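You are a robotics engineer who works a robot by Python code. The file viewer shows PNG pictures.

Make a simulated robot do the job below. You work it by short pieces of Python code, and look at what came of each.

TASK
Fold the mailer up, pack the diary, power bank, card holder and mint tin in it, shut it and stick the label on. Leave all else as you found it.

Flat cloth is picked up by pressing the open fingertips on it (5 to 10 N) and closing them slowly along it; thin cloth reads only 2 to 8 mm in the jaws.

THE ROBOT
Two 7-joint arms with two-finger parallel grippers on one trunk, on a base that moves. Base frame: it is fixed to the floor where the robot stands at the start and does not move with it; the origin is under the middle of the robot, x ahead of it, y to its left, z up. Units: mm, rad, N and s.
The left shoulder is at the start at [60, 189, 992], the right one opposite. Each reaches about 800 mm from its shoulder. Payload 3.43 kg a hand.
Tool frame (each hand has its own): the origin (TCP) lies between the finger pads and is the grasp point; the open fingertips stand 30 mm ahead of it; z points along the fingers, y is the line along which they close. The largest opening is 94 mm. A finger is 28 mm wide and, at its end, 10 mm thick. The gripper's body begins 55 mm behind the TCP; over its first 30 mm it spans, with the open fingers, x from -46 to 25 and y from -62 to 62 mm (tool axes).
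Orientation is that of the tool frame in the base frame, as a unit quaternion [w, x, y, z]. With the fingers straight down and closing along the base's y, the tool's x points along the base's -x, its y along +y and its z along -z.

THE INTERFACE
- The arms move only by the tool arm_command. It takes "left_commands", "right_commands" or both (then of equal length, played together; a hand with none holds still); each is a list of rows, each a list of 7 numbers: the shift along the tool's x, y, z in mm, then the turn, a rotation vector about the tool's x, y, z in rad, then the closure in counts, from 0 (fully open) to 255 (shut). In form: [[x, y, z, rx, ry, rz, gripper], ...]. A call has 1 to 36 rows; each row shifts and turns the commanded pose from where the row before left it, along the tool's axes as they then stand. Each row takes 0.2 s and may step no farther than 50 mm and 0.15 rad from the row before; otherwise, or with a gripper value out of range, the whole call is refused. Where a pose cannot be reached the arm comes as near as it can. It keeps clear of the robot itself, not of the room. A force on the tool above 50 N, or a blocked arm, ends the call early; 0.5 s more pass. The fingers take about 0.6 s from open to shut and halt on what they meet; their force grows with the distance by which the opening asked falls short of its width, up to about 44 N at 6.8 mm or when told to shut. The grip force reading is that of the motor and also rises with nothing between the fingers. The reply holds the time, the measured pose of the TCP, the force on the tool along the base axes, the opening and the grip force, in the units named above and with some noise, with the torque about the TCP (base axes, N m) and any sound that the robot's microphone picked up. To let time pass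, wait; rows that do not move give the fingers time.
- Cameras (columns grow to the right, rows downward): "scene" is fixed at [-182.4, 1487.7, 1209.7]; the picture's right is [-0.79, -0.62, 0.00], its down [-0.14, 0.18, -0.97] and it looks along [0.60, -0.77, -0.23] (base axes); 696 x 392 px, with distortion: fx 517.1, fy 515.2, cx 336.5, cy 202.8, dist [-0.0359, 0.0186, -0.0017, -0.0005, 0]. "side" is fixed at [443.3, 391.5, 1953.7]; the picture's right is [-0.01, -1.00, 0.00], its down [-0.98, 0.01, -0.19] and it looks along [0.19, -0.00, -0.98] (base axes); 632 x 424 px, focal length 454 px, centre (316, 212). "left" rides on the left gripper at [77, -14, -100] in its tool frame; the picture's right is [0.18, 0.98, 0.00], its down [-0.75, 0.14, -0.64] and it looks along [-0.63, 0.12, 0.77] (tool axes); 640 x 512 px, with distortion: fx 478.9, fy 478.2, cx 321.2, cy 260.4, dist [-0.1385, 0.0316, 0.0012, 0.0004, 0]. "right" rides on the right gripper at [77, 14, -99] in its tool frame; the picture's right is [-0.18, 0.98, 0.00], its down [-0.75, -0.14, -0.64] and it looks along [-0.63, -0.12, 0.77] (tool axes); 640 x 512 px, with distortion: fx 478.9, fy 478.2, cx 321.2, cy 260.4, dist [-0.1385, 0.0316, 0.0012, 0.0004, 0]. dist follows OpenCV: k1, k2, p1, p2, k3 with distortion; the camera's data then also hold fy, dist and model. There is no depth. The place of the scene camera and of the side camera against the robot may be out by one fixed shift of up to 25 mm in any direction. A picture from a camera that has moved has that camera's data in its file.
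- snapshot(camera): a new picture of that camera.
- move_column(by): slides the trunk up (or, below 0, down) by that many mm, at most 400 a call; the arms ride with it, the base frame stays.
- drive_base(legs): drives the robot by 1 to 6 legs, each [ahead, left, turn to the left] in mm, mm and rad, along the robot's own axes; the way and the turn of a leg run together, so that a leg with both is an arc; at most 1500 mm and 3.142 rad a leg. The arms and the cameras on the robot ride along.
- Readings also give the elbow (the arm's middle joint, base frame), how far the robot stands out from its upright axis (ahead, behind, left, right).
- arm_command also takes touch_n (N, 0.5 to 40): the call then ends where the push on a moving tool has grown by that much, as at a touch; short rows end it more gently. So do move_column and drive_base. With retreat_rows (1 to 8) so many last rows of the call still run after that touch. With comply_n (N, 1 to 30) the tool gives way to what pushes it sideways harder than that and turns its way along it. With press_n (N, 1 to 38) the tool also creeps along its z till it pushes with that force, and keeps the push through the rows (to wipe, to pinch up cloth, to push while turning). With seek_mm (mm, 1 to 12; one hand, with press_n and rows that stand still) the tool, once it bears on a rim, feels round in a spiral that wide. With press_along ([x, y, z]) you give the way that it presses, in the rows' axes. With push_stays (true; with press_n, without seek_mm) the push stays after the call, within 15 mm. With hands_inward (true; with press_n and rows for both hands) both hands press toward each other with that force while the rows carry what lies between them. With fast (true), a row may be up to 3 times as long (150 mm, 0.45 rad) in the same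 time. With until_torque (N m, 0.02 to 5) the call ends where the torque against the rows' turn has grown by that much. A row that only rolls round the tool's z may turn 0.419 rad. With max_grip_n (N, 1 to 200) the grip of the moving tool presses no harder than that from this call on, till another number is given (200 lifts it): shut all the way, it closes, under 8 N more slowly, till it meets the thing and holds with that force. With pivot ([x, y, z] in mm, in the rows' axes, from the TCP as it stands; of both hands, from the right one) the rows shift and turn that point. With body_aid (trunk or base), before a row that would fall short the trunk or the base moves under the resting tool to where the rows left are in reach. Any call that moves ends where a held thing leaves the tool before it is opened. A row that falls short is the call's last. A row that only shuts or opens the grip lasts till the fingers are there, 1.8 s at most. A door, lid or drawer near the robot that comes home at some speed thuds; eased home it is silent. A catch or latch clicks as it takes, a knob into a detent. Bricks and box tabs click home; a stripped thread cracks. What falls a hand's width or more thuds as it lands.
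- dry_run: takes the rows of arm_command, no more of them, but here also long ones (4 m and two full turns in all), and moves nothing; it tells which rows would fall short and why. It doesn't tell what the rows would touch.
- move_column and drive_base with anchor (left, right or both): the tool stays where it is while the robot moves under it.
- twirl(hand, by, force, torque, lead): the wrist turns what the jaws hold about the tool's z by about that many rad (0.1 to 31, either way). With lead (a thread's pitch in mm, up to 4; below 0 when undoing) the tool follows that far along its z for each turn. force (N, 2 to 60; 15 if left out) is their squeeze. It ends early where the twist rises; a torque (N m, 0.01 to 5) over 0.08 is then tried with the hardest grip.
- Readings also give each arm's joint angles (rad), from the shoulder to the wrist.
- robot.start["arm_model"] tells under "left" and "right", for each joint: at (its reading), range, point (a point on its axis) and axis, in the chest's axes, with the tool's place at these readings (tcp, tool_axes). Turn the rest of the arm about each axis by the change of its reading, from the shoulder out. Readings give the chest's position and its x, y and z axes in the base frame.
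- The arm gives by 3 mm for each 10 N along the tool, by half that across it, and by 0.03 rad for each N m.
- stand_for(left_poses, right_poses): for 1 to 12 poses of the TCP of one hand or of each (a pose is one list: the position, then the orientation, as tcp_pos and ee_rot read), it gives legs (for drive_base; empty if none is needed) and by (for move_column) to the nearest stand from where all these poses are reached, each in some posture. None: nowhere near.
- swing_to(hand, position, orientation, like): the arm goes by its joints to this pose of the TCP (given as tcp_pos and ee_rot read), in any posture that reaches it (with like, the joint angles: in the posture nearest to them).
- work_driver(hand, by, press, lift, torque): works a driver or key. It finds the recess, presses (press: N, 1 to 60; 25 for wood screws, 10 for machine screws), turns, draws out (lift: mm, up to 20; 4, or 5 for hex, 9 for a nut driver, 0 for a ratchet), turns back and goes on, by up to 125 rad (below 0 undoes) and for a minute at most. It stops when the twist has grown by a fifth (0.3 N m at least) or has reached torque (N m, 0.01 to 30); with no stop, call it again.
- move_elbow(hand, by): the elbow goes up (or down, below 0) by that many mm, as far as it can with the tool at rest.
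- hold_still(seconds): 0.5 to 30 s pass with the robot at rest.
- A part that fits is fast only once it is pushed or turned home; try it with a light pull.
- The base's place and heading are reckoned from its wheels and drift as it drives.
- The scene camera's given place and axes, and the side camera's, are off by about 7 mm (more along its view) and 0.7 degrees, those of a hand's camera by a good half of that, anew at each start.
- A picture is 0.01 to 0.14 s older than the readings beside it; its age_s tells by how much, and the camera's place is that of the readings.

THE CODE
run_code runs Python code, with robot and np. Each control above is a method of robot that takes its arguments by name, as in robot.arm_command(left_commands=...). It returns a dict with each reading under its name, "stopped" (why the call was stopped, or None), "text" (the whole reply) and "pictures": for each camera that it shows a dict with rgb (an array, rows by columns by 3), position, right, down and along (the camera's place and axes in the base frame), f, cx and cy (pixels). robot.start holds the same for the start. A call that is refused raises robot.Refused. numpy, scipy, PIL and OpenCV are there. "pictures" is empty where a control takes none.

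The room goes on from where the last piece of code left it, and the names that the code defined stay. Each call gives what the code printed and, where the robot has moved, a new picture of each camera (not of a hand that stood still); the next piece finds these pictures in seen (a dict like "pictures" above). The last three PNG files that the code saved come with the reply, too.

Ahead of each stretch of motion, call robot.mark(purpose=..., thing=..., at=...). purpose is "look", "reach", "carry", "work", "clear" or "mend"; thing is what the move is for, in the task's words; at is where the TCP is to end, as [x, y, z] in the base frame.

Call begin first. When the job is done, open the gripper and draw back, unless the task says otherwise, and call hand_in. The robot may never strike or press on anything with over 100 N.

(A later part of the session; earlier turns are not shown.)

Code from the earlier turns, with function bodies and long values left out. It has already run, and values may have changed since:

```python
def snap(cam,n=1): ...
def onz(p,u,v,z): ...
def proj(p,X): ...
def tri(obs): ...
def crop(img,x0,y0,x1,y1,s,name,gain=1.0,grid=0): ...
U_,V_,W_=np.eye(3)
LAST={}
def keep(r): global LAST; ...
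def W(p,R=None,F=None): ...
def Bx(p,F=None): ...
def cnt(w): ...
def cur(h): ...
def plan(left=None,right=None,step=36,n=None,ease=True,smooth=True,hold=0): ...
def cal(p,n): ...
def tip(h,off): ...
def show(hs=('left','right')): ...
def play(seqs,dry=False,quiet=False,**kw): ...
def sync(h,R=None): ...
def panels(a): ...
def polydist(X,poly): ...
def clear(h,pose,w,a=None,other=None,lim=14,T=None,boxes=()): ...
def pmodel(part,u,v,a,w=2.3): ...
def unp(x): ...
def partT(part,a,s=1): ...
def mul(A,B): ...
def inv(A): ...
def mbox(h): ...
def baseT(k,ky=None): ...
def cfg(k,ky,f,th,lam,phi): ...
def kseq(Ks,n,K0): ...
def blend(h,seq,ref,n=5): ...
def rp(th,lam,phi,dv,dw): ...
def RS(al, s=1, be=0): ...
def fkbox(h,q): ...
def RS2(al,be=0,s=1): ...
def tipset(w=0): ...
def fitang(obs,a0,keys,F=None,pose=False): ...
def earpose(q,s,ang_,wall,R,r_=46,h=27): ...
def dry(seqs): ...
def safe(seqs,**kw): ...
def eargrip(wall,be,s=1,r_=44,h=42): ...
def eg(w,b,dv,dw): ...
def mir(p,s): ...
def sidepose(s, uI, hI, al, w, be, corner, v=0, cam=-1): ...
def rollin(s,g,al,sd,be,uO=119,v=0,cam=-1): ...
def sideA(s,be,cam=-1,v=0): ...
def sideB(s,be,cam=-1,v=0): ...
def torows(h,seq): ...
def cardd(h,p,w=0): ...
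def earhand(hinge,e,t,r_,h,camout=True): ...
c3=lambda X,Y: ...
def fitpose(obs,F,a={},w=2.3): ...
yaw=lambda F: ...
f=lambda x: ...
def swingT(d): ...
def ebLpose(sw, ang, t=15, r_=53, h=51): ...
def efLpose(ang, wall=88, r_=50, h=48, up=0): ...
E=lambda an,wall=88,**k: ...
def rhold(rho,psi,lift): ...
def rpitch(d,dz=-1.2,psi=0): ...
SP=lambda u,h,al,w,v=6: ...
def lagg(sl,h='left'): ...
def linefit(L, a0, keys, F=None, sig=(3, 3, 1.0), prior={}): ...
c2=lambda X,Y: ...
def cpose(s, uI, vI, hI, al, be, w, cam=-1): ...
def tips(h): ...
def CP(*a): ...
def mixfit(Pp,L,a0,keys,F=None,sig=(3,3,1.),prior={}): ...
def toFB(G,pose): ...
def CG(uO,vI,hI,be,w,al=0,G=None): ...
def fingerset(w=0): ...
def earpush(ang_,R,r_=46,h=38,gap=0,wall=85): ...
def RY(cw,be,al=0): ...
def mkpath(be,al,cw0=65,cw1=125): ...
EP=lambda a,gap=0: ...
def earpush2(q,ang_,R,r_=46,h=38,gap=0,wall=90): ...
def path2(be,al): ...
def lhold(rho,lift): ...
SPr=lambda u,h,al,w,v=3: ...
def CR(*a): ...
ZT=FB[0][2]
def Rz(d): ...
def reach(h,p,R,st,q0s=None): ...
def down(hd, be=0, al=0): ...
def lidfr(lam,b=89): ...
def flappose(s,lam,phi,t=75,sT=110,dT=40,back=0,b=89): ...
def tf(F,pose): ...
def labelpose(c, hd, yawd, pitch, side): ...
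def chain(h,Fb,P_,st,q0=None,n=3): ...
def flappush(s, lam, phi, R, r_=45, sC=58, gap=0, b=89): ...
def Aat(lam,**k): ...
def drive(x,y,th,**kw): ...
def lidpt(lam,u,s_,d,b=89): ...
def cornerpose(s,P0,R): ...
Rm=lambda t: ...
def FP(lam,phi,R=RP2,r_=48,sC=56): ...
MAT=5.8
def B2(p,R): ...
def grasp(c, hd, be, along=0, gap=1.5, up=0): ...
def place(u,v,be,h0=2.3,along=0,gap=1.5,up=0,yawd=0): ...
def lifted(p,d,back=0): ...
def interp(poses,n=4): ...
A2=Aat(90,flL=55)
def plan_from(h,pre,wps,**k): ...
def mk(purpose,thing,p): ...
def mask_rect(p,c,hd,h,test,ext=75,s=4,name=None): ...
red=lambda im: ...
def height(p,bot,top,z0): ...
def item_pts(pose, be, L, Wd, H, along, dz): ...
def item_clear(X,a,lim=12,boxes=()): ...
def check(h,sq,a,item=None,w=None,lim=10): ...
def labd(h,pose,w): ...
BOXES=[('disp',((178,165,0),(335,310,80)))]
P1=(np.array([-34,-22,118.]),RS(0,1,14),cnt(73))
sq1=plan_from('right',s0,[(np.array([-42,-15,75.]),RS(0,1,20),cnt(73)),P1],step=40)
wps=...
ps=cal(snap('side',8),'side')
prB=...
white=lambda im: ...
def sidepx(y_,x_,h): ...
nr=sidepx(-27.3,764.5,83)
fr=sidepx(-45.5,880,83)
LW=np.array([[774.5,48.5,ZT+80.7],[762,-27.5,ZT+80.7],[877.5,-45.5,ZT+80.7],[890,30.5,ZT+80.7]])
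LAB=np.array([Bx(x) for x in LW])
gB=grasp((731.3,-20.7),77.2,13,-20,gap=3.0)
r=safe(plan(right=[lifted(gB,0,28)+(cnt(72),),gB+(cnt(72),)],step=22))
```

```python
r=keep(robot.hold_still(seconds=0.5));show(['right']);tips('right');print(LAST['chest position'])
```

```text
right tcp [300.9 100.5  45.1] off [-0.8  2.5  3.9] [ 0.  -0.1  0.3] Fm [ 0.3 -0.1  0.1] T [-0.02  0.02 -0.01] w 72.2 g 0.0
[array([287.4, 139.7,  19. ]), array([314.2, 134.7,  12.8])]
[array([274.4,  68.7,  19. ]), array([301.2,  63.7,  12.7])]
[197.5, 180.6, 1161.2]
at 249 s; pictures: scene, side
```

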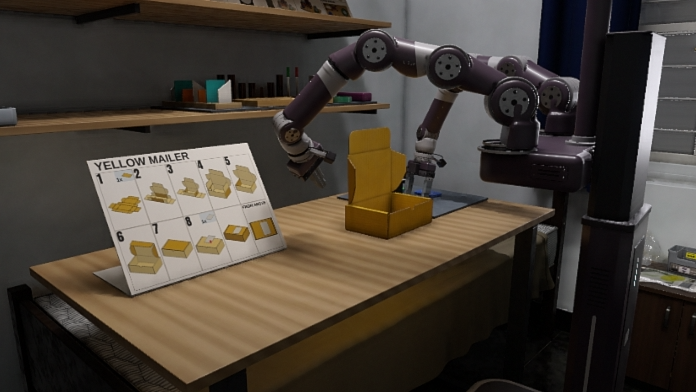

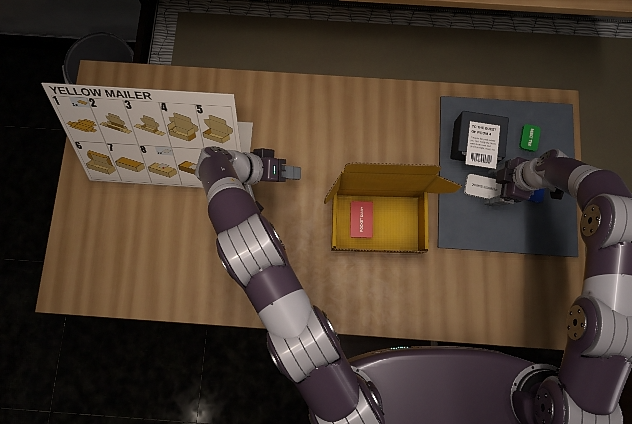

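```python
p,R=cur('right');p=p+[-0.3,-2.5,-5]
r=play({'right':[(p,R,cnt(72)),(p,R,cnt(72)),(p,R,255)]},max_grip_n=32)
tips('right')
```

```text
None | time: 250.1
right tcp [301.8  96.1  40.3] off [0.5 0.6 4.1] [ 0.1 -0.   0.1] Fm [-0.3  0.5  9.2] T [-0.36 -0.12  0.03] w 55.3 g 29.1
[array([286.9, 127.1,  14.3]), array([313.7, 122.1,   8. ])]
[array([276.7,  72.7,  14.2]), array([303.6,  67.7,   7.9])]
at 250 s; pictures: scene, right, side
```

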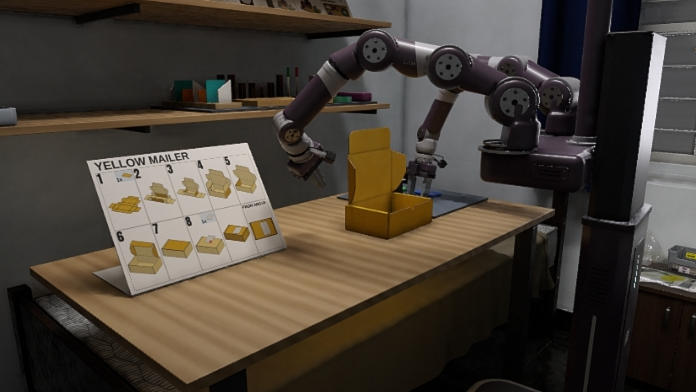

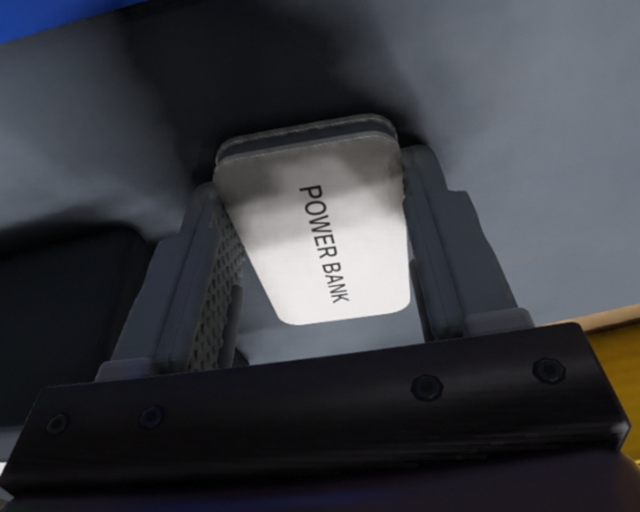

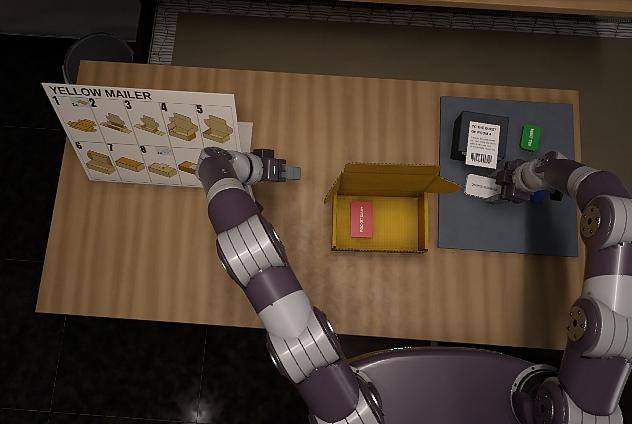

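```python
p,R=cur('right');RP=RS(0,1,13)
plB=np.array([42,-19,36.9]);OFF=np.array([0,0,2.])
wps=[(p+[0,-10,16],R),(p+[-4,-48,62],R),(np.array([265,0,138.]),Rz(58)@RS(0,1,11)),(np.array([170,-42,150.]),Rz(22)@RS(0,1,8)),(np.array([70,-34,142.]),RS(0,1,10)),(np.array([42,-24,98.]),RP)]
sq=plan(right=wps,step=40);itB=(13,96,57,11,20,32.5)
check('right',sq['right'],A2,itB,56)
print([round(polydist(item_pts(s,*itB),LAB).min()) for s in sq['right']][:8],[round(min(polydist(item_pts(s,*itB),P_).min() for n,P_ in panels(A2).items())) for s in sq['right']])
```

```text
[301.  89.  47.] 255 [ 0.18  1.09  0.17  1.4   0.47  0.52 -1.95] 0.0 []
[301.  73.  69.] 255 [ 0.19  0.99  0.19  1.51  0.49  0.5  -1.97] 0.0 []
[297.  48.  98.] 255 [ 0.19  0.85  0.22  1.65  0.53  0.47 -2.01] 0.0 []
[290.  28. 117.] 255 [ 0.17  0.75  0.25  1.77  0.58  0.4  -1.92] 0.0 []
[277.  12. 131.] 255 [ 0.13  0.67  0.26  1.88  0.62  0.33 -1.81] 0.0 []
[263.  -2. 139.] 255 [ 0.08  0.62  0.26  1.96  0.67  0.27 -1.68] 0.0 []
[248. -14. 143.] 255 [ 0.02  0.59  0.25  2.03  0.71  0.21 -1.54] 0.0 []
[230. -25. 146.] 255 [-0.05  0.58  0.21  2.1   0.74  0.16 -1.38] 0.0 []
[210. -35. 148.] 255 [-0.13  0.61  0.12  2.19  0.71  0.11 -1.15] 0.0 []
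[187. -41. 150.] 255 [-0.22  0.69 -0.03  2.27  0.45  0.08 -0.67] 0.0 []
[161. -42. 150.] 255 [-0.31  0.7  -0.04  2.25  0.    0.09 -0.  ] 0.0 []
[126. -40. 148.] 255 [-0.42  0.68  0.04  2.15 -0.3   0.13  0.53] 0.0 []
[ 89. -37. 145.] 255 [-0.52  0.7   0.07  2.05 -0.41  0.19  0.87] 0.0 []
[ 62. -32. 136.] 255 [-0.59  0.74  0.1   1.95 -0.51  0.23  1.11] 0.0 []
[ 48. -27. 112.] 255 [-0.62  0.77  0.2   1.84 -0.68  0.21  1.31] 0.0 []
[ 42. -24.  98.] 255 [-0.63  0.79  0.26  1.77 -0.78  0.2   1.42] 0.0 []
[56, 41, 51, 62, 73, 82, 91, 99] [107, 96, 81, 69, 57, 49, 44, 40, 37, 34, 30, 31, 33, 32, 27, 24]
at 250 s; pictures: none, as the robot has not moved
```

```python
mk('carry','power bank',plB);r=safe(sq);print(LAST['right_joint angles'])
```

```text
None | time: 253.8
right tcp [ 40.4 -23.2 100.6] off [-1.6  0.8  2.6] [0.1 0.1 0. ] F [ 0.  -0.1 -0.9] T [-0.05  0.01 -0.01] w 55.3 g 29.4
[-0.632, 0.974, -0.126, 2.004, -0.93, 0.175, 1.58]
at 254 s; pictures: scene, right, side
```

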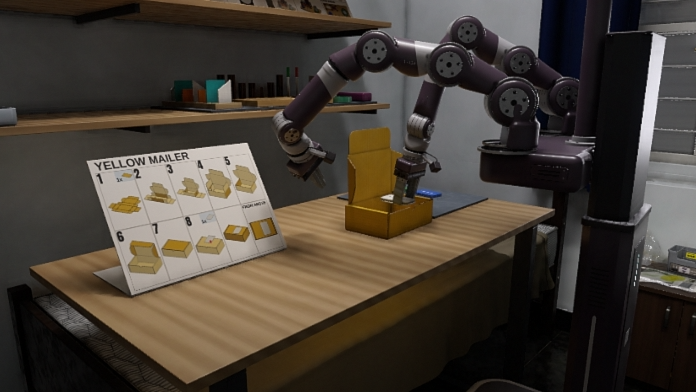

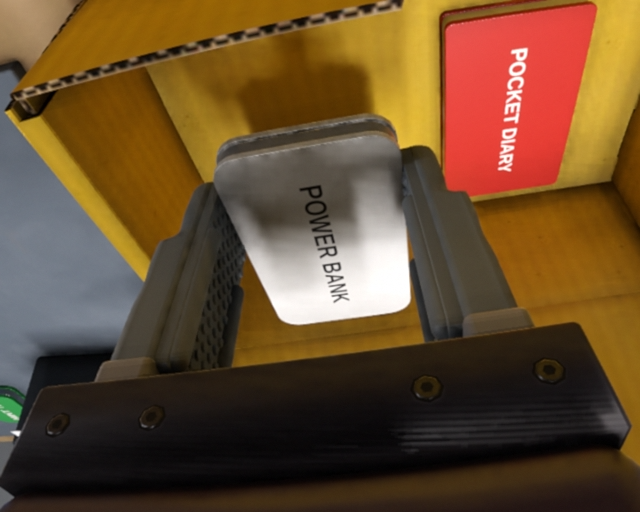

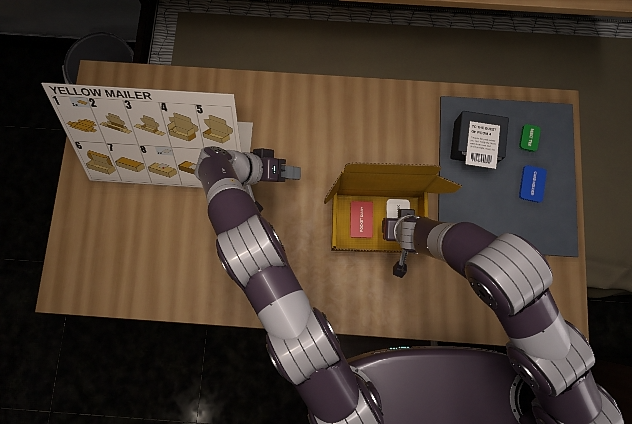

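```python
pr=cal(snap('right',3),'right')
print('diary in box',[Bx(x) if i==0 else x for i,x in enumerate(mask_rect(pr,W([-43,8,0]),-2.1,2.3+11,lambda im:(im[...,0]>150)&(im[...,2]>35)&(im[...,0]>2*im[...,1]),ext=62))])
pt=plB+[1.6,-.8,-2.1]
r=safe(plan(right=[(pt+[0,-1,22],RP),(pt,RP)],step=20))
blue=lambda im:(im[...,2]>100)&(im[...,2]>2.2*im[...,0])
green=lambda im:(im[...,1]>80)&(im[...,1]>1.6*im[...,0])&(im[...,1]>1.4*im[...,2])
ps=cal(snap('side',8),'side')
print(mask_rect(ps,(744,-146),-11,MAT+10,blue,ext=60),mask_rect(ps,(872,-152),-11,MAT+11,green,ext=50))
```

```text
diary in box [array([-40.78837596,   5.90488776,  13.32688666]), 57.5, 94.2, -2.1]
None | time: 255.2
right tcp [ 43.5 -19.9  34.1] off [-0.1 -0.1 -0.7] [ 0.1  0.  -0.1] F [ 0.1 -0.3  0.4] T [-0.04 -0.02 -0.01] w 55.3 g 29.2
(array([ 745.8, -149.6,  796.3]), 58.5, 91.3, -12.0) (array([ 872.2, -151.4,  797.3]), 44.8, 69.4, -12.6)
at 255 s; pictures: scene, right, side
```

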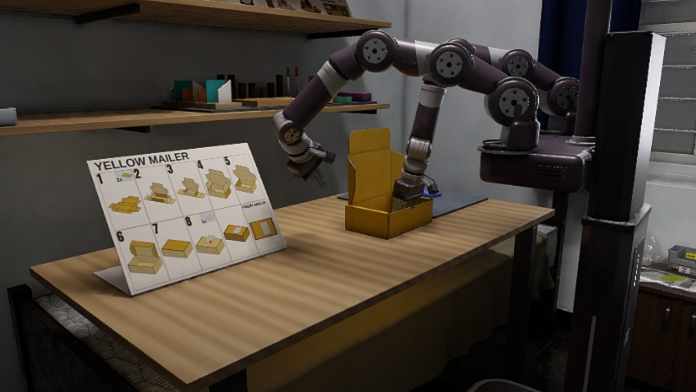

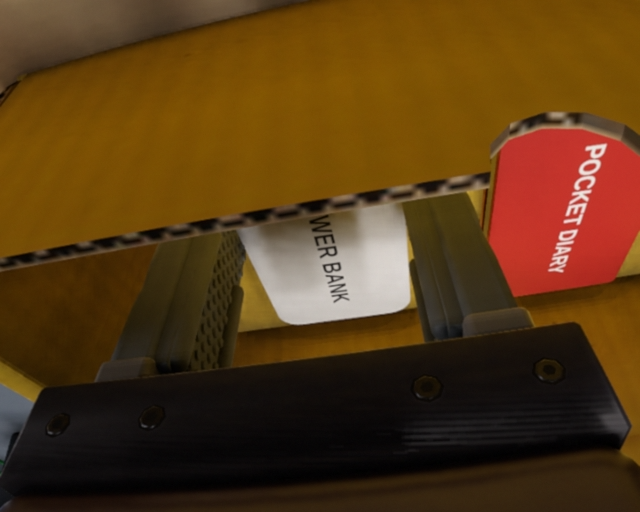

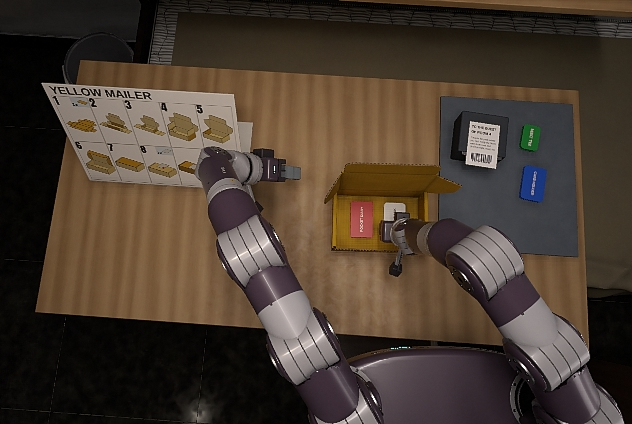

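```python
p,R=cur('right')
s0=[(p+W_*1,R,cnt(72)),(p+W_*2.5,R,cnt(72))]
P1=(np.array([50,-28,118.]),RS(0,1,9),cnt(72))
sq1=plan_from('right',s0,[(np.array([43.5,-24,75.]),RS(0,1,12),cnt(72)),P1],step=40)
gC=grasp((742,-152),-12,6,0,gap=3.5);preC=lifted(gC,0,62)
wps=[(np.array([110,-28,142.]),RS(0,1,6),cnt(72)),(np.array([260,10,140.]),Rz(-5)@RS(0,1,6),cnt(74)),(np.array([370,85,120.]),Rz(-9)@RS(0,1,6),cnt(75)),preC+(cnt(75),)]
sq=plan_from('right',sq1,wps,step=44)
check('right',sq,A2);print([labd('right',s,75) for s in sq[5:]],preC[0])
mk('clear','power bank',P1[0]);r=safe({'right':sq1})
if not r['stopped']:
    mk('reach','card holder',gC[0]);r=safe(plan(right=wps,step=44))
    prC=cal(snap('right',4),'right');crop(prC['rgb'],0,0,640,512,2,'a.png',1.2,40)
```

```text
[ 44. -20.  36.] 60 [-0.62  1.05  0.1   1.78 -1.37  0.14  2.01] 0.0 ['f+/table 3', 'f-/table 3']
[ 44. -20.  37.] 60 [-0.62  1.05  0.1   1.78 -1.36  0.14  2.  ] 0.0 ['f+/table 5', 'f-/table 5']
[ 44. -23.  64.] 60 [-0.62  1.03 -0.03  1.9  -1.08  0.15  1.73] 0.0 []
[ 45. -26.  91.] 60 [-0.61  0.99 -0.11  1.97 -0.7   0.18  1.34] 0.0 []
[ 50. -28. 118.] 60 [-0.6   0.93 -0.14  2.01 -0.41  0.23  1.03] 0.0 []
[ 62. -28. 125.] 60 [-0.57  0.9  -0.14  2.04 -0.36  0.23  0.95] 0.0 []
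[ 87. -28. 137.] 60 [-0.51  0.85 -0.15  2.09 -0.27  0.24  0.8 ] 0.0 []
[125. -27. 142.] 59 [-0.41  0.82 -0.14  2.15 -0.2   0.23  0.65] 0.0 []
[164. -21. 142.] 58 [-0.3   0.8  -0.13  2.18 -0.19  0.19  0.56] 0.0 []
[204. -10. 141.] 56 [-0.19  0.8  -0.13  2.19 -0.15  0.19  0.42] 0.0 []
[242.   3. 140.] 55 [-0.07  0.82 -0.14  2.16 -0.09  0.2   0.27] 0.0 []
[278.  18. 139.] 54 [ 0.03  0.85 -0.15  2.11 -0.04  0.23  0.15] 0.0 []
[311.  40. 135.] 53 [ 0.11  0.9  -0.17  2.02 -0.01  0.29  0.06] 0.0 []
[343.  65. 127.] 52 [ 0.18  0.98 -0.19  1.89  0.01  0.36 -0.01] 0.0 []
[374.  88. 119.] 52 [ 0.24  1.07 -0.22  1.76  0.02  0.43 -0.06] 0.0 []
[395. 102. 108.] 52 [ 0.28  1.13 -0.23  1.66  0.02  0.47 -0.09] 0.0 []
[405. 109. 102.] 52 [ 0.29  1.17 -0.24  1.61  0.02  0.5  -0.1 ] 0.0 []
[181, 172, 161, 151, 136, 121, 104, 77, 52, 54, 68, 74] [404.54386701 108.94339018 102.25941286]
None | time: 257.3
right tcp [ 49.9 -28.6 119.7] off [-0.1 -0.6  1.7] [ 0.1 -0.2 -0.1] F [-0.   0.7 -0.8] T [ 0.03 -0.02 -0.01] w 72.4 g 0.0
None | time: 260.7
right tcp [405.1 108.6 102.3] off [ 0.5 -0.4  0.1] [0.2 0.  0.4] F [ 0.4 -0.1  0.6] T [-0.01  0.02  0.01] w 75.3 g 0.1
at 261 s; pictures: scene, right, side, a.png
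```

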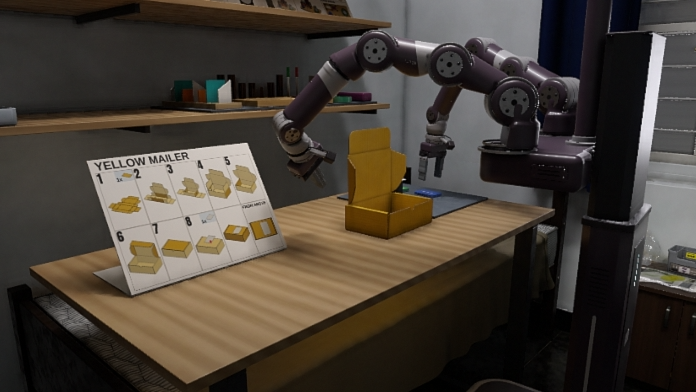

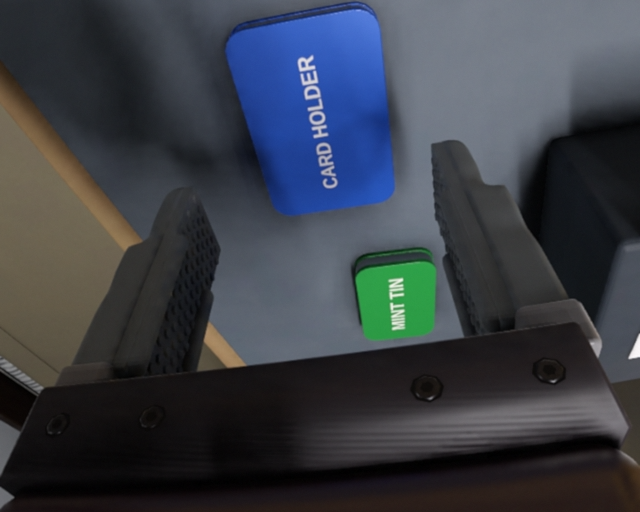

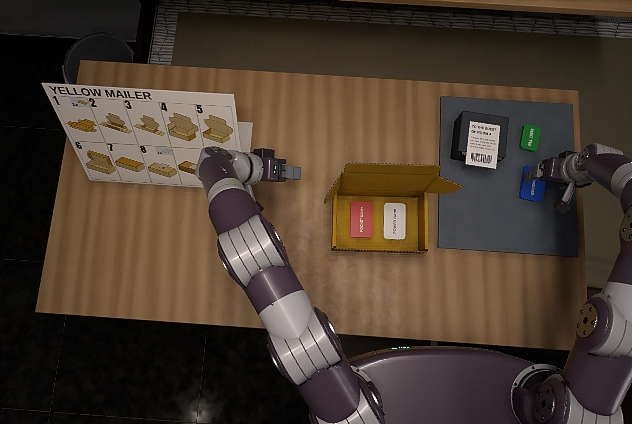

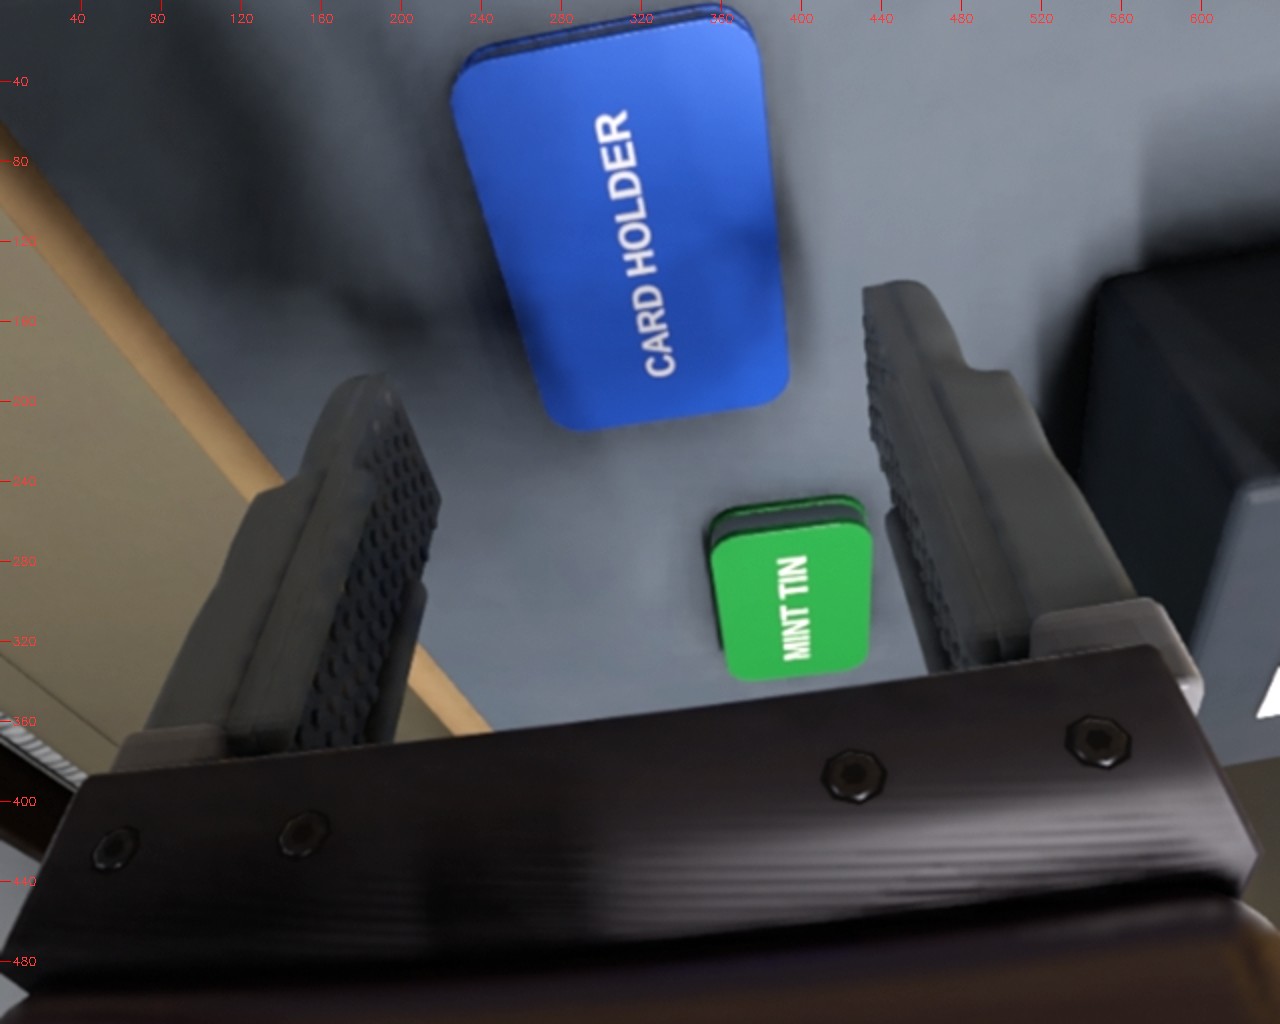

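```python
print(height(prC,c2(600,19),c2(602,37),ZT+MAT), height(prC,c2(790,498),c2(792,527),ZT+MAT))
for h in(8,10,12): print(h,mask_rect(prC,(742,-152),-12,MAT+h,lambda im:(im[...,2]>130)&(im[...,2]>1.8*im[...,0]),ext=58,name='a.png' if h==10 else None),mask_rect(prC,(870,-155),-12,MAT+h+2,lambda im:(im[...,1]>140)&(im[...,1]>1.6*im[...,0]),ext=50))
crop(prC['rgb'],215,0,400,60,7,'b.png',1.5,10)
```

```text
(array([ 696.2, -141.3,  786.3]), np.float64(10.5)) (array([ 833.8, -144.7,  786.3]), np.float64(11.1))
8 (array([ 742.4, -152.3,  794.3]), 59.3, 93.2, -12.6) (array([ 869.5, -154.7,  796.3]), 44.5, 69.4, -13.5)
10 (array([ 741.6, -151.7,  796.3]), 58.5, 92.0, -12.0) (array([ 867. , -154.2,  798.3]), 44.0, 68.8, -13.4)
12 (array([ 740.5, -151.2,  798.3]), 58.0, 91.2, -12.0) (array([ 864.5, -153.8,  800.3]), 43.5, 67.9, -13.4)
at 261 s; pictures: a.png, b.png
```

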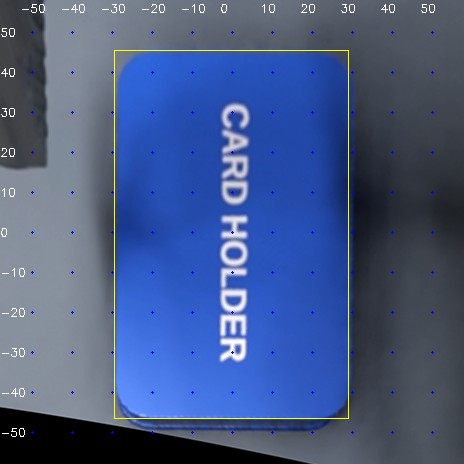

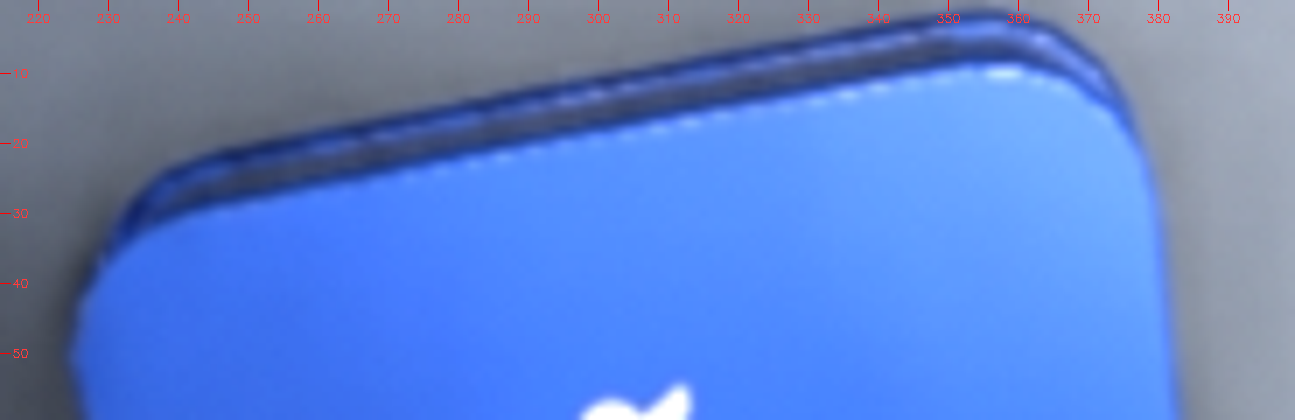

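```python
gC=grasp((741.7,-151.8),-12.3,6,1,gap=3.4)
gC=(gC[0]-[.5,-.4,0],gC[1])
r=safe(plan(right=[lifted(gC,0,25)+(cnt(75),),gC+(cnt(75),)],step=22));tips('right')
low=min(tip('right',[14,y,30])[2] for y in(-37,37));F=LAST['right_force'][2]
p,R=cur('right')
dz=(F*0.3+0.6) if F>2 else min(0,9.0-low)
print(low,F,dz)
p=p+W_*dz
r=play({'right':([(p,R,cnt(75))] if abs(dz)>.7 else [])+[(p,R,255)]},max_grip_n=22);tips('right')
```

```text
None | time: 261.7
right tcp [406.  117.4  38.9] off [ 0.9  1.  -1.6] [0.1 0.1 0.1] F [ 0.1 -0.3 -0.6] T [-0.02  0.01 -0.01] w 75.3 g 0.0
[array([446.1, 127.7,  10.5]), array([441.2, 100.3,   7.6])]
[array([371.9, 140.9,  10.6]), array([367. , 113.4,   7.7])]
7.560315284461808 -0.6 0
None | time: 263.1
right tcp [405.8 117.   39.2] off [ 0.7  0.6 -1.3] [0.1 0.2 0.1] Fm [-0.1 -0.  -0.3] T [ 0.01 -0.03  0.02] w 58.2 g 21.1
[array([437.4, 128.8,  10.8]), array([432.5, 101.4,   7.8])]
[array([380.1, 139. ,  11. ]), array([375.2, 111.5,   8. ])]
at 263 s; pictures: scene, right, side
```

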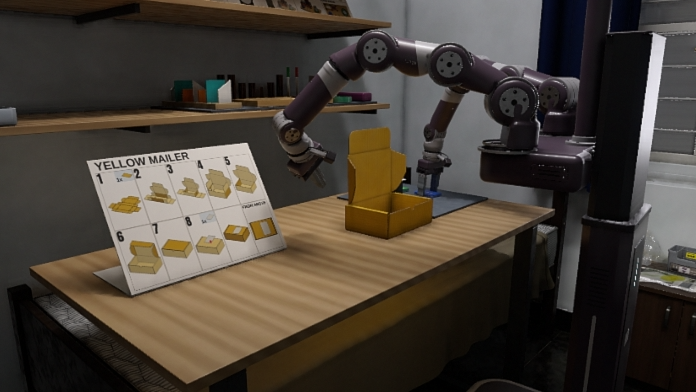

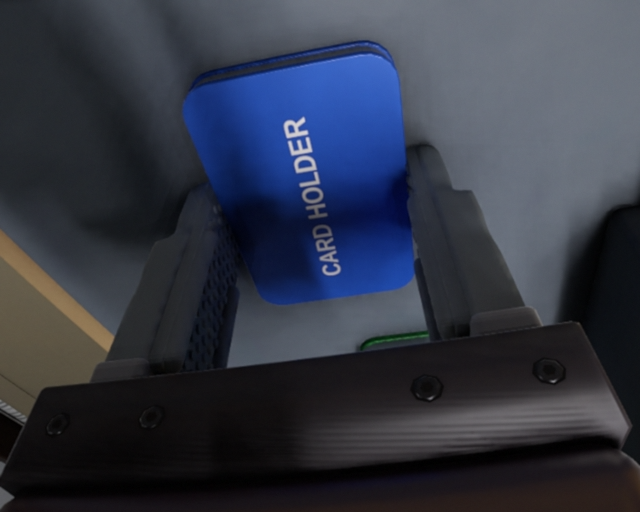

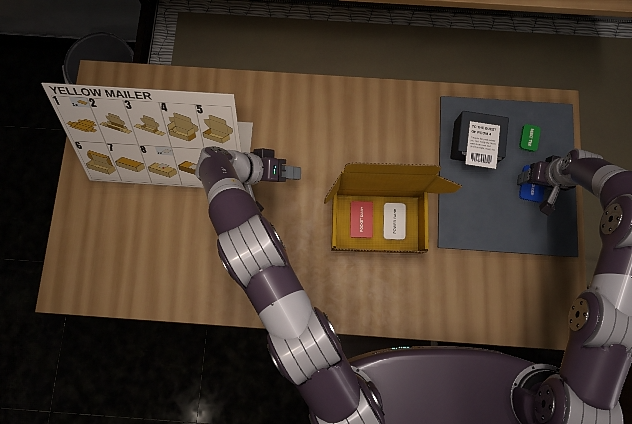

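```python
p,R=cur('right');RP=RS(0,1,6)
plC=np.array([-42,2,46.5])
wps=[(p+[0,-4,40],R),(np.array([360,70,132.]),Rz(-8)@RP),(np.array([230,-5,148.]),Rz(-3)@RP),(np.array([90,-18,148.]),RP),(np.array([-20,-8,138.]),RP),(np.array([-42,0,92.]),RP),(plC,RP)]
sq=plan(right=wps,step=42);itC=(6,93,59,10,-1,33.4)
s=sq['right'];s=s[:-1]+[((s[-2][0]+3*s[-1][0])/4,RP,255),s[-1]];sq={'right':s}
check('right',s,A2,itC,58)
print([round(polydist(item_pts(x,*itC),LAB).min()) for x in s][:10],[round(min(polydist(item_pts(x,*itC),P_).min() for n,P_ in panels(A2).items())) for x in s])
mk('carry','card holder',plC);r=safe(sq)
```

```text
[405. 116.  56.] 255 [ 0.29  1.27 -0.18  1.49  0.02  0.46 -0.09] 0.0 []
[405. 112.  81.] 255 [ 0.29  1.2  -0.18  1.54  0.02  0.48 -0.09] 0.0 []
[388.  93. 114.] 255 [ 0.27  1.07 -0.17  1.69  0.02  0.45 -0.09] 0.0 []
[358.  68. 133.] 255 [ 0.21  0.95 -0.15  1.85  0.01  0.39 -0.05] 0.0 []
[326.  44. 140.] 255 [ 0.15  0.87 -0.12  1.97  0.    0.32  0.  ] 0.0 []
[290.  20. 145.] 255 [ 0.06  0.8  -0.1   2.08 -0.03  0.25  0.09] 0.0 []
[252.   1. 148.] 255 [-0.05  0.76 -0.08  2.15 -0.07  0.21  0.22] 0.0 []
[213.  -8. 148.] 255 [-0.16  0.75 -0.08  2.16 -0.12  0.21  0.36] 0.0 []
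[172. -13. 148.] 255 [-0.27  0.76 -0.08  2.14 -0.16  0.23  0.49] 0.0 []
[130. -17. 148.] 255 [-0.39  0.78 -0.09  2.1  -0.17  0.26  0.6 ] 0.0 []
[ 89. -18. 148.] 255 [-0.49  0.82 -0.11  2.03 -0.17  0.32  0.68] 0.0 []
[ 43. -16. 147.] 255 [-0.58  0.88 -0.13  1.92 -0.16  0.39  0.76] 0.0 []
[  0. -11. 142.] 255 [-0.65  0.96 -0.16  1.79 -0.15  0.48  0.82] 0.0 []
[-28.  -6. 131.] 255 [-0.69  1.04 -0.18  1.67 -0.14  0.53  0.85] 0.0 []
[-42.   0.  88.] 255 [-0.71  1.17 -0.17  1.56 -0.15  0.51  0.87] 0.0 []
[-42.   2.  61.] 255 [-0.7   1.24 -0.16  1.51 -0.16  0.48  0.88] 0.0 []
[-42.   2.  50.] 255 [-0.7   1.26 -0.16  1.49 -0.16  0.47  0.88] 0.0 []
[-42.   2.  47.] 255 [-0.7   1.27 -0.16  1.49 -0.16  0.46  0.88] 0.0 []
[108, 99, 82, 59, 51, 71, 92, 104, 113, 125] [229, 217, 191, 162, 133, 99, 62, 32, 29, 34, 39, 42, 38, 32, 26, 24, 14, 11]
None | time: 267.1
right tcp [-41.8   1.2  48.9] off [ 0.2 -0.8  2.4] [-0.2 -0.   0.1] F [2.  0.9 7.8] T [-0.22 -0.06  0.05] w 58.2 g 20.4
at 267 s; pictures: scene, right, side
```

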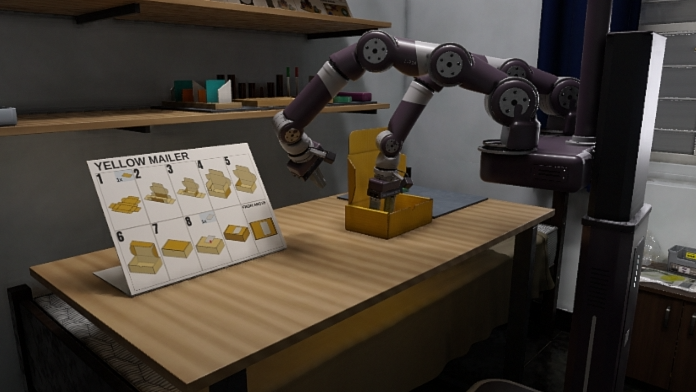

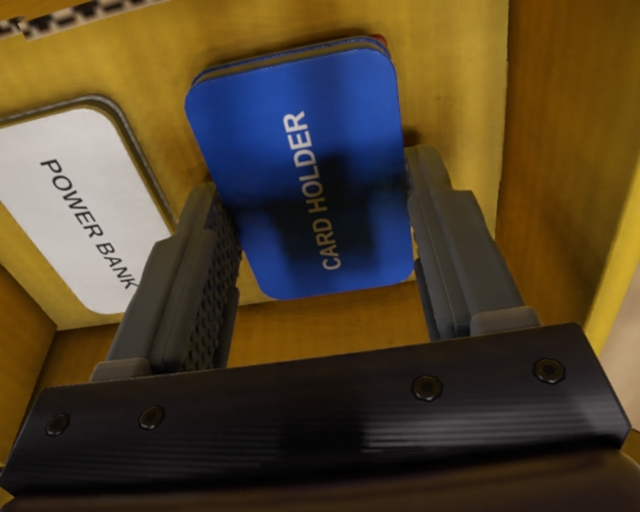

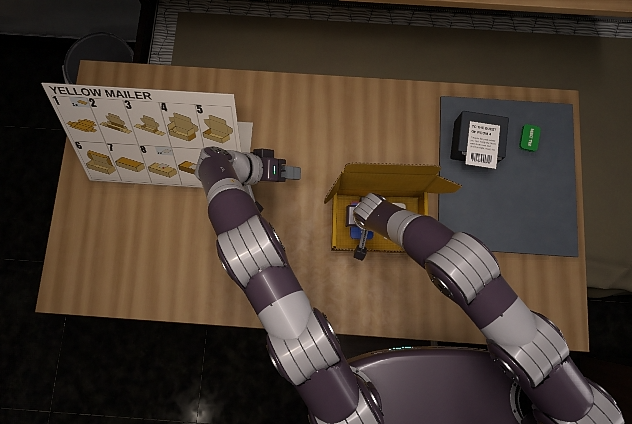

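```python
p,R=cur('right')
s0=[(p+W_*2,R,cnt(72)),(p+W_*3.5,R,cnt(72))]
P1=(np.array([-34,-8,122.]),RS(0,1,6),cnt(72))
sq1=plan_from('right',s0,[(np.array([-42,-2,80.]),RS(0,1,6),cnt(72)),P1],step=40)
gT=grasp((868,-154.5),-13.2,17,1,gap=3.2);preT=lifted(gT,0,30)
wps=[(np.array([30,-16,146.]),RS(0,1,6),cnt(72)),(np.array([230,-5,146.]),Rz(-4)@RS(0,1,7),cnt(66)),(np.array([370,110,128.]),Rz(-10)@RS(0,1,13),cnt(64)),lifted(gT,0,62)+(cnt(64),),preT+(cnt(64),)]
sq=plan_from('right',sq1,wps,step=44)
check('right',sq,A2);print([labd('right',s,66) for s in sq[5:]],preT[0],clear('right',gT,64,A2,boxes=BOXES))
mk('clear','card holder',P1[0]);r=safe({'right':sq1})
if not r['stopped']:
    mk('reach','mint tin',gT[0]);r=safe(plan(right=wps,step=44))
    prT=cal(snap('right',3),'right')
    print(mask_rect(prT,(868,-155),-13,MAT+11.5,lambda im:(im[...,1]>110)&(im[...,1]>1.6*im[...,0]),ext=50,name='a.png'))
```

```text
[-42.   2.  49.] 60 [-0.7   1.22 -0.05  1.43 -0.16  0.46  0.88] 0.0 []
[-42.   2.  50.] 60 [-0.7   1.21 -0.05  1.44 -0.16  0.47  0.88] 0.0 []
[-42.  -3.  86.] 60 [-0.71  1.12 -0.06  1.51 -0.15  0.5   0.87] 0.0 []
[-34.  -8. 122.] 60 [-0.7   1.01 -0.06  1.6  -0.14  0.52  0.86] 0.0 []
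[-21. -10. 129.] 60 [-0.69  0.97 -0.05  1.65 -0.14  0.5   0.85] 0.0 []
[  5. -14. 141.] 60 [-0.65  0.89 -0.04  1.75 -0.15  0.46  0.82] 0.0 []
[ 46. -16. 146.] 61 [-0.57  0.82 -0.01  1.86 -0.16  0.39  0.76] 0.0 []
[ 90. -15. 146.] 65 [-0.48  0.76  0.02  1.95 -0.18  0.31  0.71] 0.0 []
[135. -13. 146.] 68 [-0.37  0.73  0.04  2.03 -0.19  0.25  0.63] 0.0 []
[178. -10. 146.] 71 [-0.26  0.7   0.05  2.08 -0.19  0.21  0.53] 0.0 []
[219.  -6. 146.] 75 [-0.14  0.69  0.05  2.1  -0.16  0.18  0.4 ] 0.0 []
[257.   2. 145.] 77 [-0.03  0.7   0.05  2.1  -0.14  0.16  0.29] 0.0 []
[296.  25. 142.] 78 [ 0.07  0.74  0.03  2.04 -0.07  0.17  0.15] 0.0 []
[332.  57. 137.] 79 [ 0.16  0.82 -0.    1.92 -0.01  0.21  0.03] 0.0 []
[360.  92. 131.] 81 [ 0.21  0.91 -0.04  1.78  0.01  0.27 -0.02] 0.0 []
[377. 128. 125.] 81 [ 0.23  1.01 -0.07  1.62  0.02  0.34 -0.03] 0.0 []
[390. 175. 118.] 81 [ 0.24  1.16 -0.13  1.39  0.01  0.45 -0.03] 0.0 ['f+/disp 13']
[398. 214. 105.] 81 [ 0.24  1.32 -0.18  1.15  0.01  0.56 -0.01] 0.0 []
[400. 225.  87.] 81 [ 0.24  1.42 -0.19  1.03  0.01  0.59 -0.01] 0.0 ['f+/disp 16']
[401. 228.  70.] 81 [ 0.24  1.48 -0.19  0.97  0.01  0.59 -0.01] 0.0 ['f+/disp 16']
[213, 187, 163, 148, 140, 132, 122, 94, 61, 49, 54, 60, 59, 58, 58] [400.90508637 228.19130585  70.47148922] ['f+/table 9', 'f+/disp 16', 'f-/table 9', 'body/disp 15']
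None | time: 268.4
right tcp [-32.7  -8.6 121.7] off [ 1.3 -0.6 -0.3] [-0.   0.1  0.1] F [0.2 0.1 0.1] T [ 0.02  0.02 -0.02] w 72.0 g 0.0
None | time: 272.0
right tcp [398.  229.5  70.6] off [-2.9  1.3  0.2] [ 0.1 -0.   0.2] F [ 0.2  0.6 -0.6] T [ 0.   -0.01 -0.02] w 64.0 g 0.0
(array([ 899.3, -154.1,  797.8]), 26.6, 11.8, -0.6)
at 272 s; pictures: scene, right, side, a.png
```

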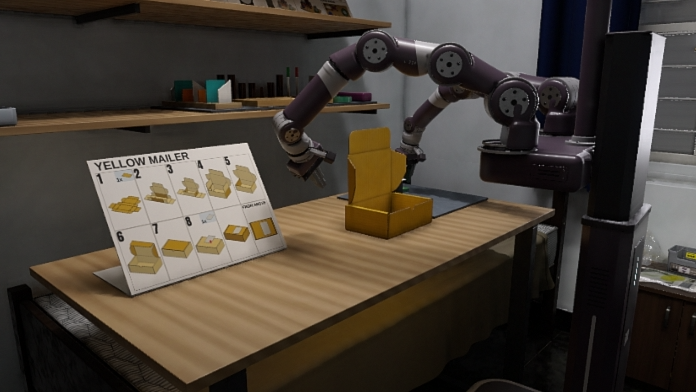

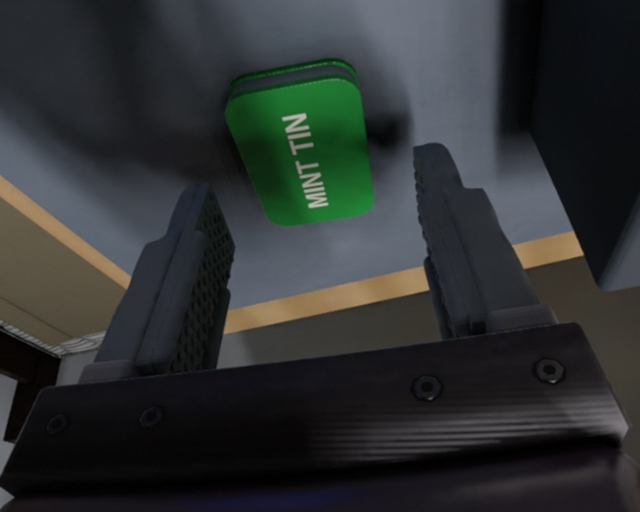

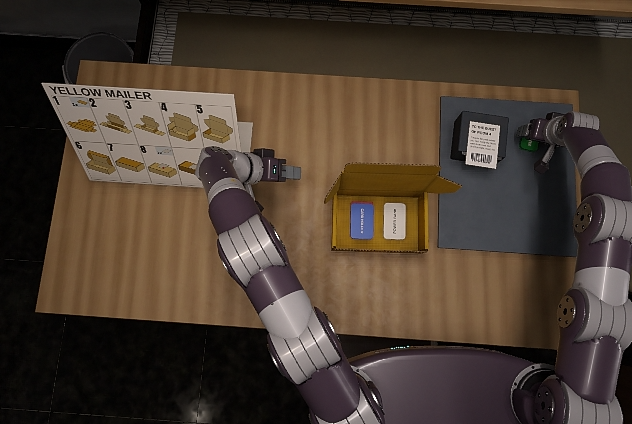

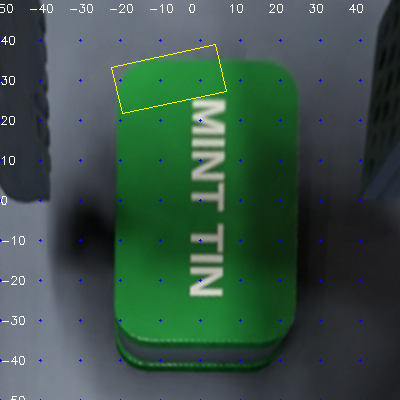

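```python
gT=grasp((867.7,-156.5),-13.5,17,2,gap=3.2);gT=(gT[0]-[-2.9,1.3,.2],gT[1])
r=safe(plan(right=[gT+(cnt(64),)],step=16));tips('right')
low=min(tip('right',[14,y,30])[2] for y in(-32,32));F=LAST['right_force'][2]
p,R=cur('right')
dz=(F*0.3+0.6) if F>2 else min(0,8.5-low)
print(low,F,dz)
p=p+W_*dz
r=play({'right':([(p,R,cnt(64))] if abs(dz)>.7 else [])+[(p,R,255)]},max_grip_n=22);tips('right')
ps=cal(snap('side',6),'side')
print([Bx(x) if i==0 else x for i,x in enumerate(mask_rect(ps,W([43,6,0]),-2.1,2.3+11,lambda im:im.min(-1)>130,ext=58))])
```

```text
None | time: 273.0
right tcp [406.8 239.5  42.2] off [-0.9  3.3  0.6] [0. 0. 0.] F [-0.2 -0.4 -0.5] T [-0.01 -0.   -0.01] w 64.0 g 0.1
[array([442.5, 254.9,  17.6]), array([437.2, 228.7,   9.4])]
[array([379.8, 267.6,  17.7]), array([374.5, 241.3,   9.5])]
9.41982278790033 -0.5 -0.9198227879003298
None | time: 274.8
right tcp [407.  239.4  41.9] off [-0.7  3.2  1.3] [0.  0.1 0.2] F [0.1 1.2 2.4] T [-0.01 -0.05 -0.01] w 44.0 g 19.5
[array([432.8, 256.9,  17.3]), array([427.6, 230.6,   9.1])]
[array([389.7, 265.5,  17.4]), array([384.4, 239.2,   9.2])]
[array([41.70767241,  7.52105734, 13.32688666]), 55.0, 94.0, -2.1]
at 275 s; pictures: scene, right, side
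```

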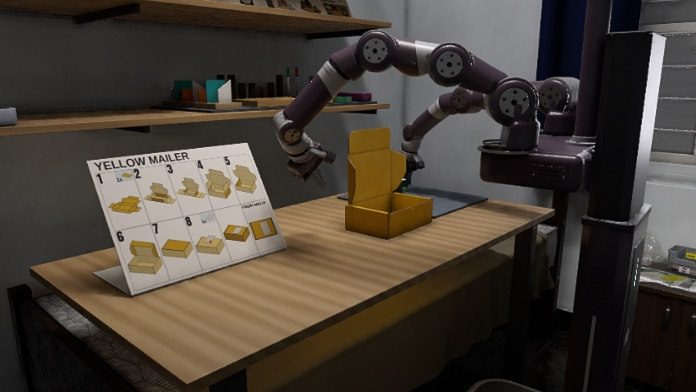

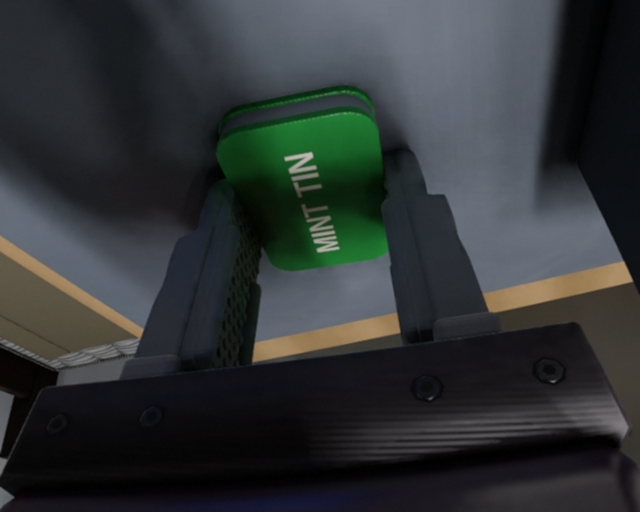

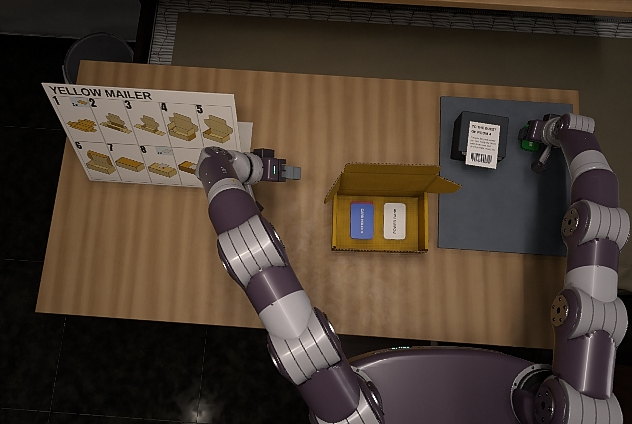

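```python
p,R=cur('right');RP=RS(0,1,17)
plT=np.array([42.5,1.0,48.0])
wps=[(p+[0,-10,42],R),(np.array([392,150,135.]),Rz(-10)@RS(0,1,14)),(np.array([330,45,148.]),Rz(-6)@RS(0,1,9)),(np.array([200,-14,150.]),Rz(-2)@RS(0,1,7)),(np.array([66,-12,140.]),RS(0,1,11)),(np.array([42.5,-3,92.]),RP),(plT,RP)]
sq=plan(right=wps,step=42);itT=(17,70,45,12,-4,34.5)
s=sq['right'];s=s[:-1]+[((s[-2][0]+3*s[-1][0])/4,RP,255),s[-1]];sq={'right':s}
check('right',s,A2,itT,44)
print([round(polydist(item_pts(x,*itT),LAB).min()) for x in s][:12],[round(min(polydist(item_pts(x,*itT),P_).min() for n,P_ in panels(A2).items())) for x in s])
mk('carry','mint tin',plT);r=safe(sq)
```

```text
[408. 235.  55.] 255 [ 0.24  1.52 -0.14  0.82  0.01  0.64 -0.01] 0.0 []
[408. 227.  80.] 255 [ 0.25  1.41 -0.12  0.95  0.01  0.6  -0.02] 0.0 []
[405. 203. 108.] 255 [ 0.25  1.24 -0.08  1.16  0.01  0.55 -0.04] 0.0 []
[396. 166. 130.] 255 [ 0.25  1.07 -0.03  1.38  0.02  0.46 -0.05] 0.0 []
[385. 131. 139.] 255 [ 0.25  0.95  0.01  1.55  0.03  0.4  -0.07] 0.0 []
[367.  93. 144.] 255 [ 0.22  0.84  0.06  1.71  0.03  0.33 -0.07] 0.0 []
[344.  59. 147.] 255 [ 0.18  0.75  0.09  1.84  0.02  0.28 -0.05] 0.0 []
[317.  35. 148.] 255 [ 0.13  0.69  0.12  1.94 -0.    0.24  0.01] 0.0 []
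[283.  12. 149.] 255 [ 0.04  0.64  0.15  2.01 -0.05  0.19  0.13] 0.0 []
[245.  -6. 150.] 255 [-0.07  0.6   0.18  2.06 -0.13  0.17  0.29] 0.0 []
[205. -14. 150.] 255 [-0.19  0.6   0.19  2.05 -0.17  0.19  0.43] 0.0 []
[164. -14. 149.] 255 [-0.31  0.6   0.2   2.   -0.25  0.2   0.61] 0.0 []
[119. -13. 147.] 255 [-0.43  0.63  0.22  1.94 -0.33  0.23  0.79] 0.0 []
[ 80. -13. 143.] 255 [-0.52  0.66  0.22  1.86 -0.38  0.26  0.93] 0.0 []
[ 55. -10. 129.] 255 [-0.59  0.68  0.3   1.76 -0.57  0.25  1.16] 0.0 []
[42. -2. 88.] 255 [-0.62  0.64  0.64  1.48 -0.9   0.23  1.52] 0.0 []
[42.  0. 62.] 255 [-0.62  0.69  0.71  1.38 -0.96  0.22  1.58] 0.0 []
[42.  1. 51.] 255 [-0.62  0.71  0.74  1.34 -0.98  0.22  1.6 ] 0.0 []
[42.  1. 48.] 255 [-0.61  0.71  0.74  1.33 -0.99  0.21  1.61] 0.0 []
[101, 93, 90, 88, 84, 73, 64, 71, 92, 112, 124, 129] [279, 267, 244, 218, 196, 174, 154, 131, 99, 68, 49, 43, 32, 29, 36, 37, 25, 15, 11]
None | time: 279.0
right tcp [41.6  2.4 46.9] off [-0.9  1.4 -1.1] [0.1 0.2 0.2] F [-0.1 -0.1  0. ] T [ 0.01 -0.03 -0.06] w 44.0 g 18.8
at 279 s; pictures: scene, right, side
```

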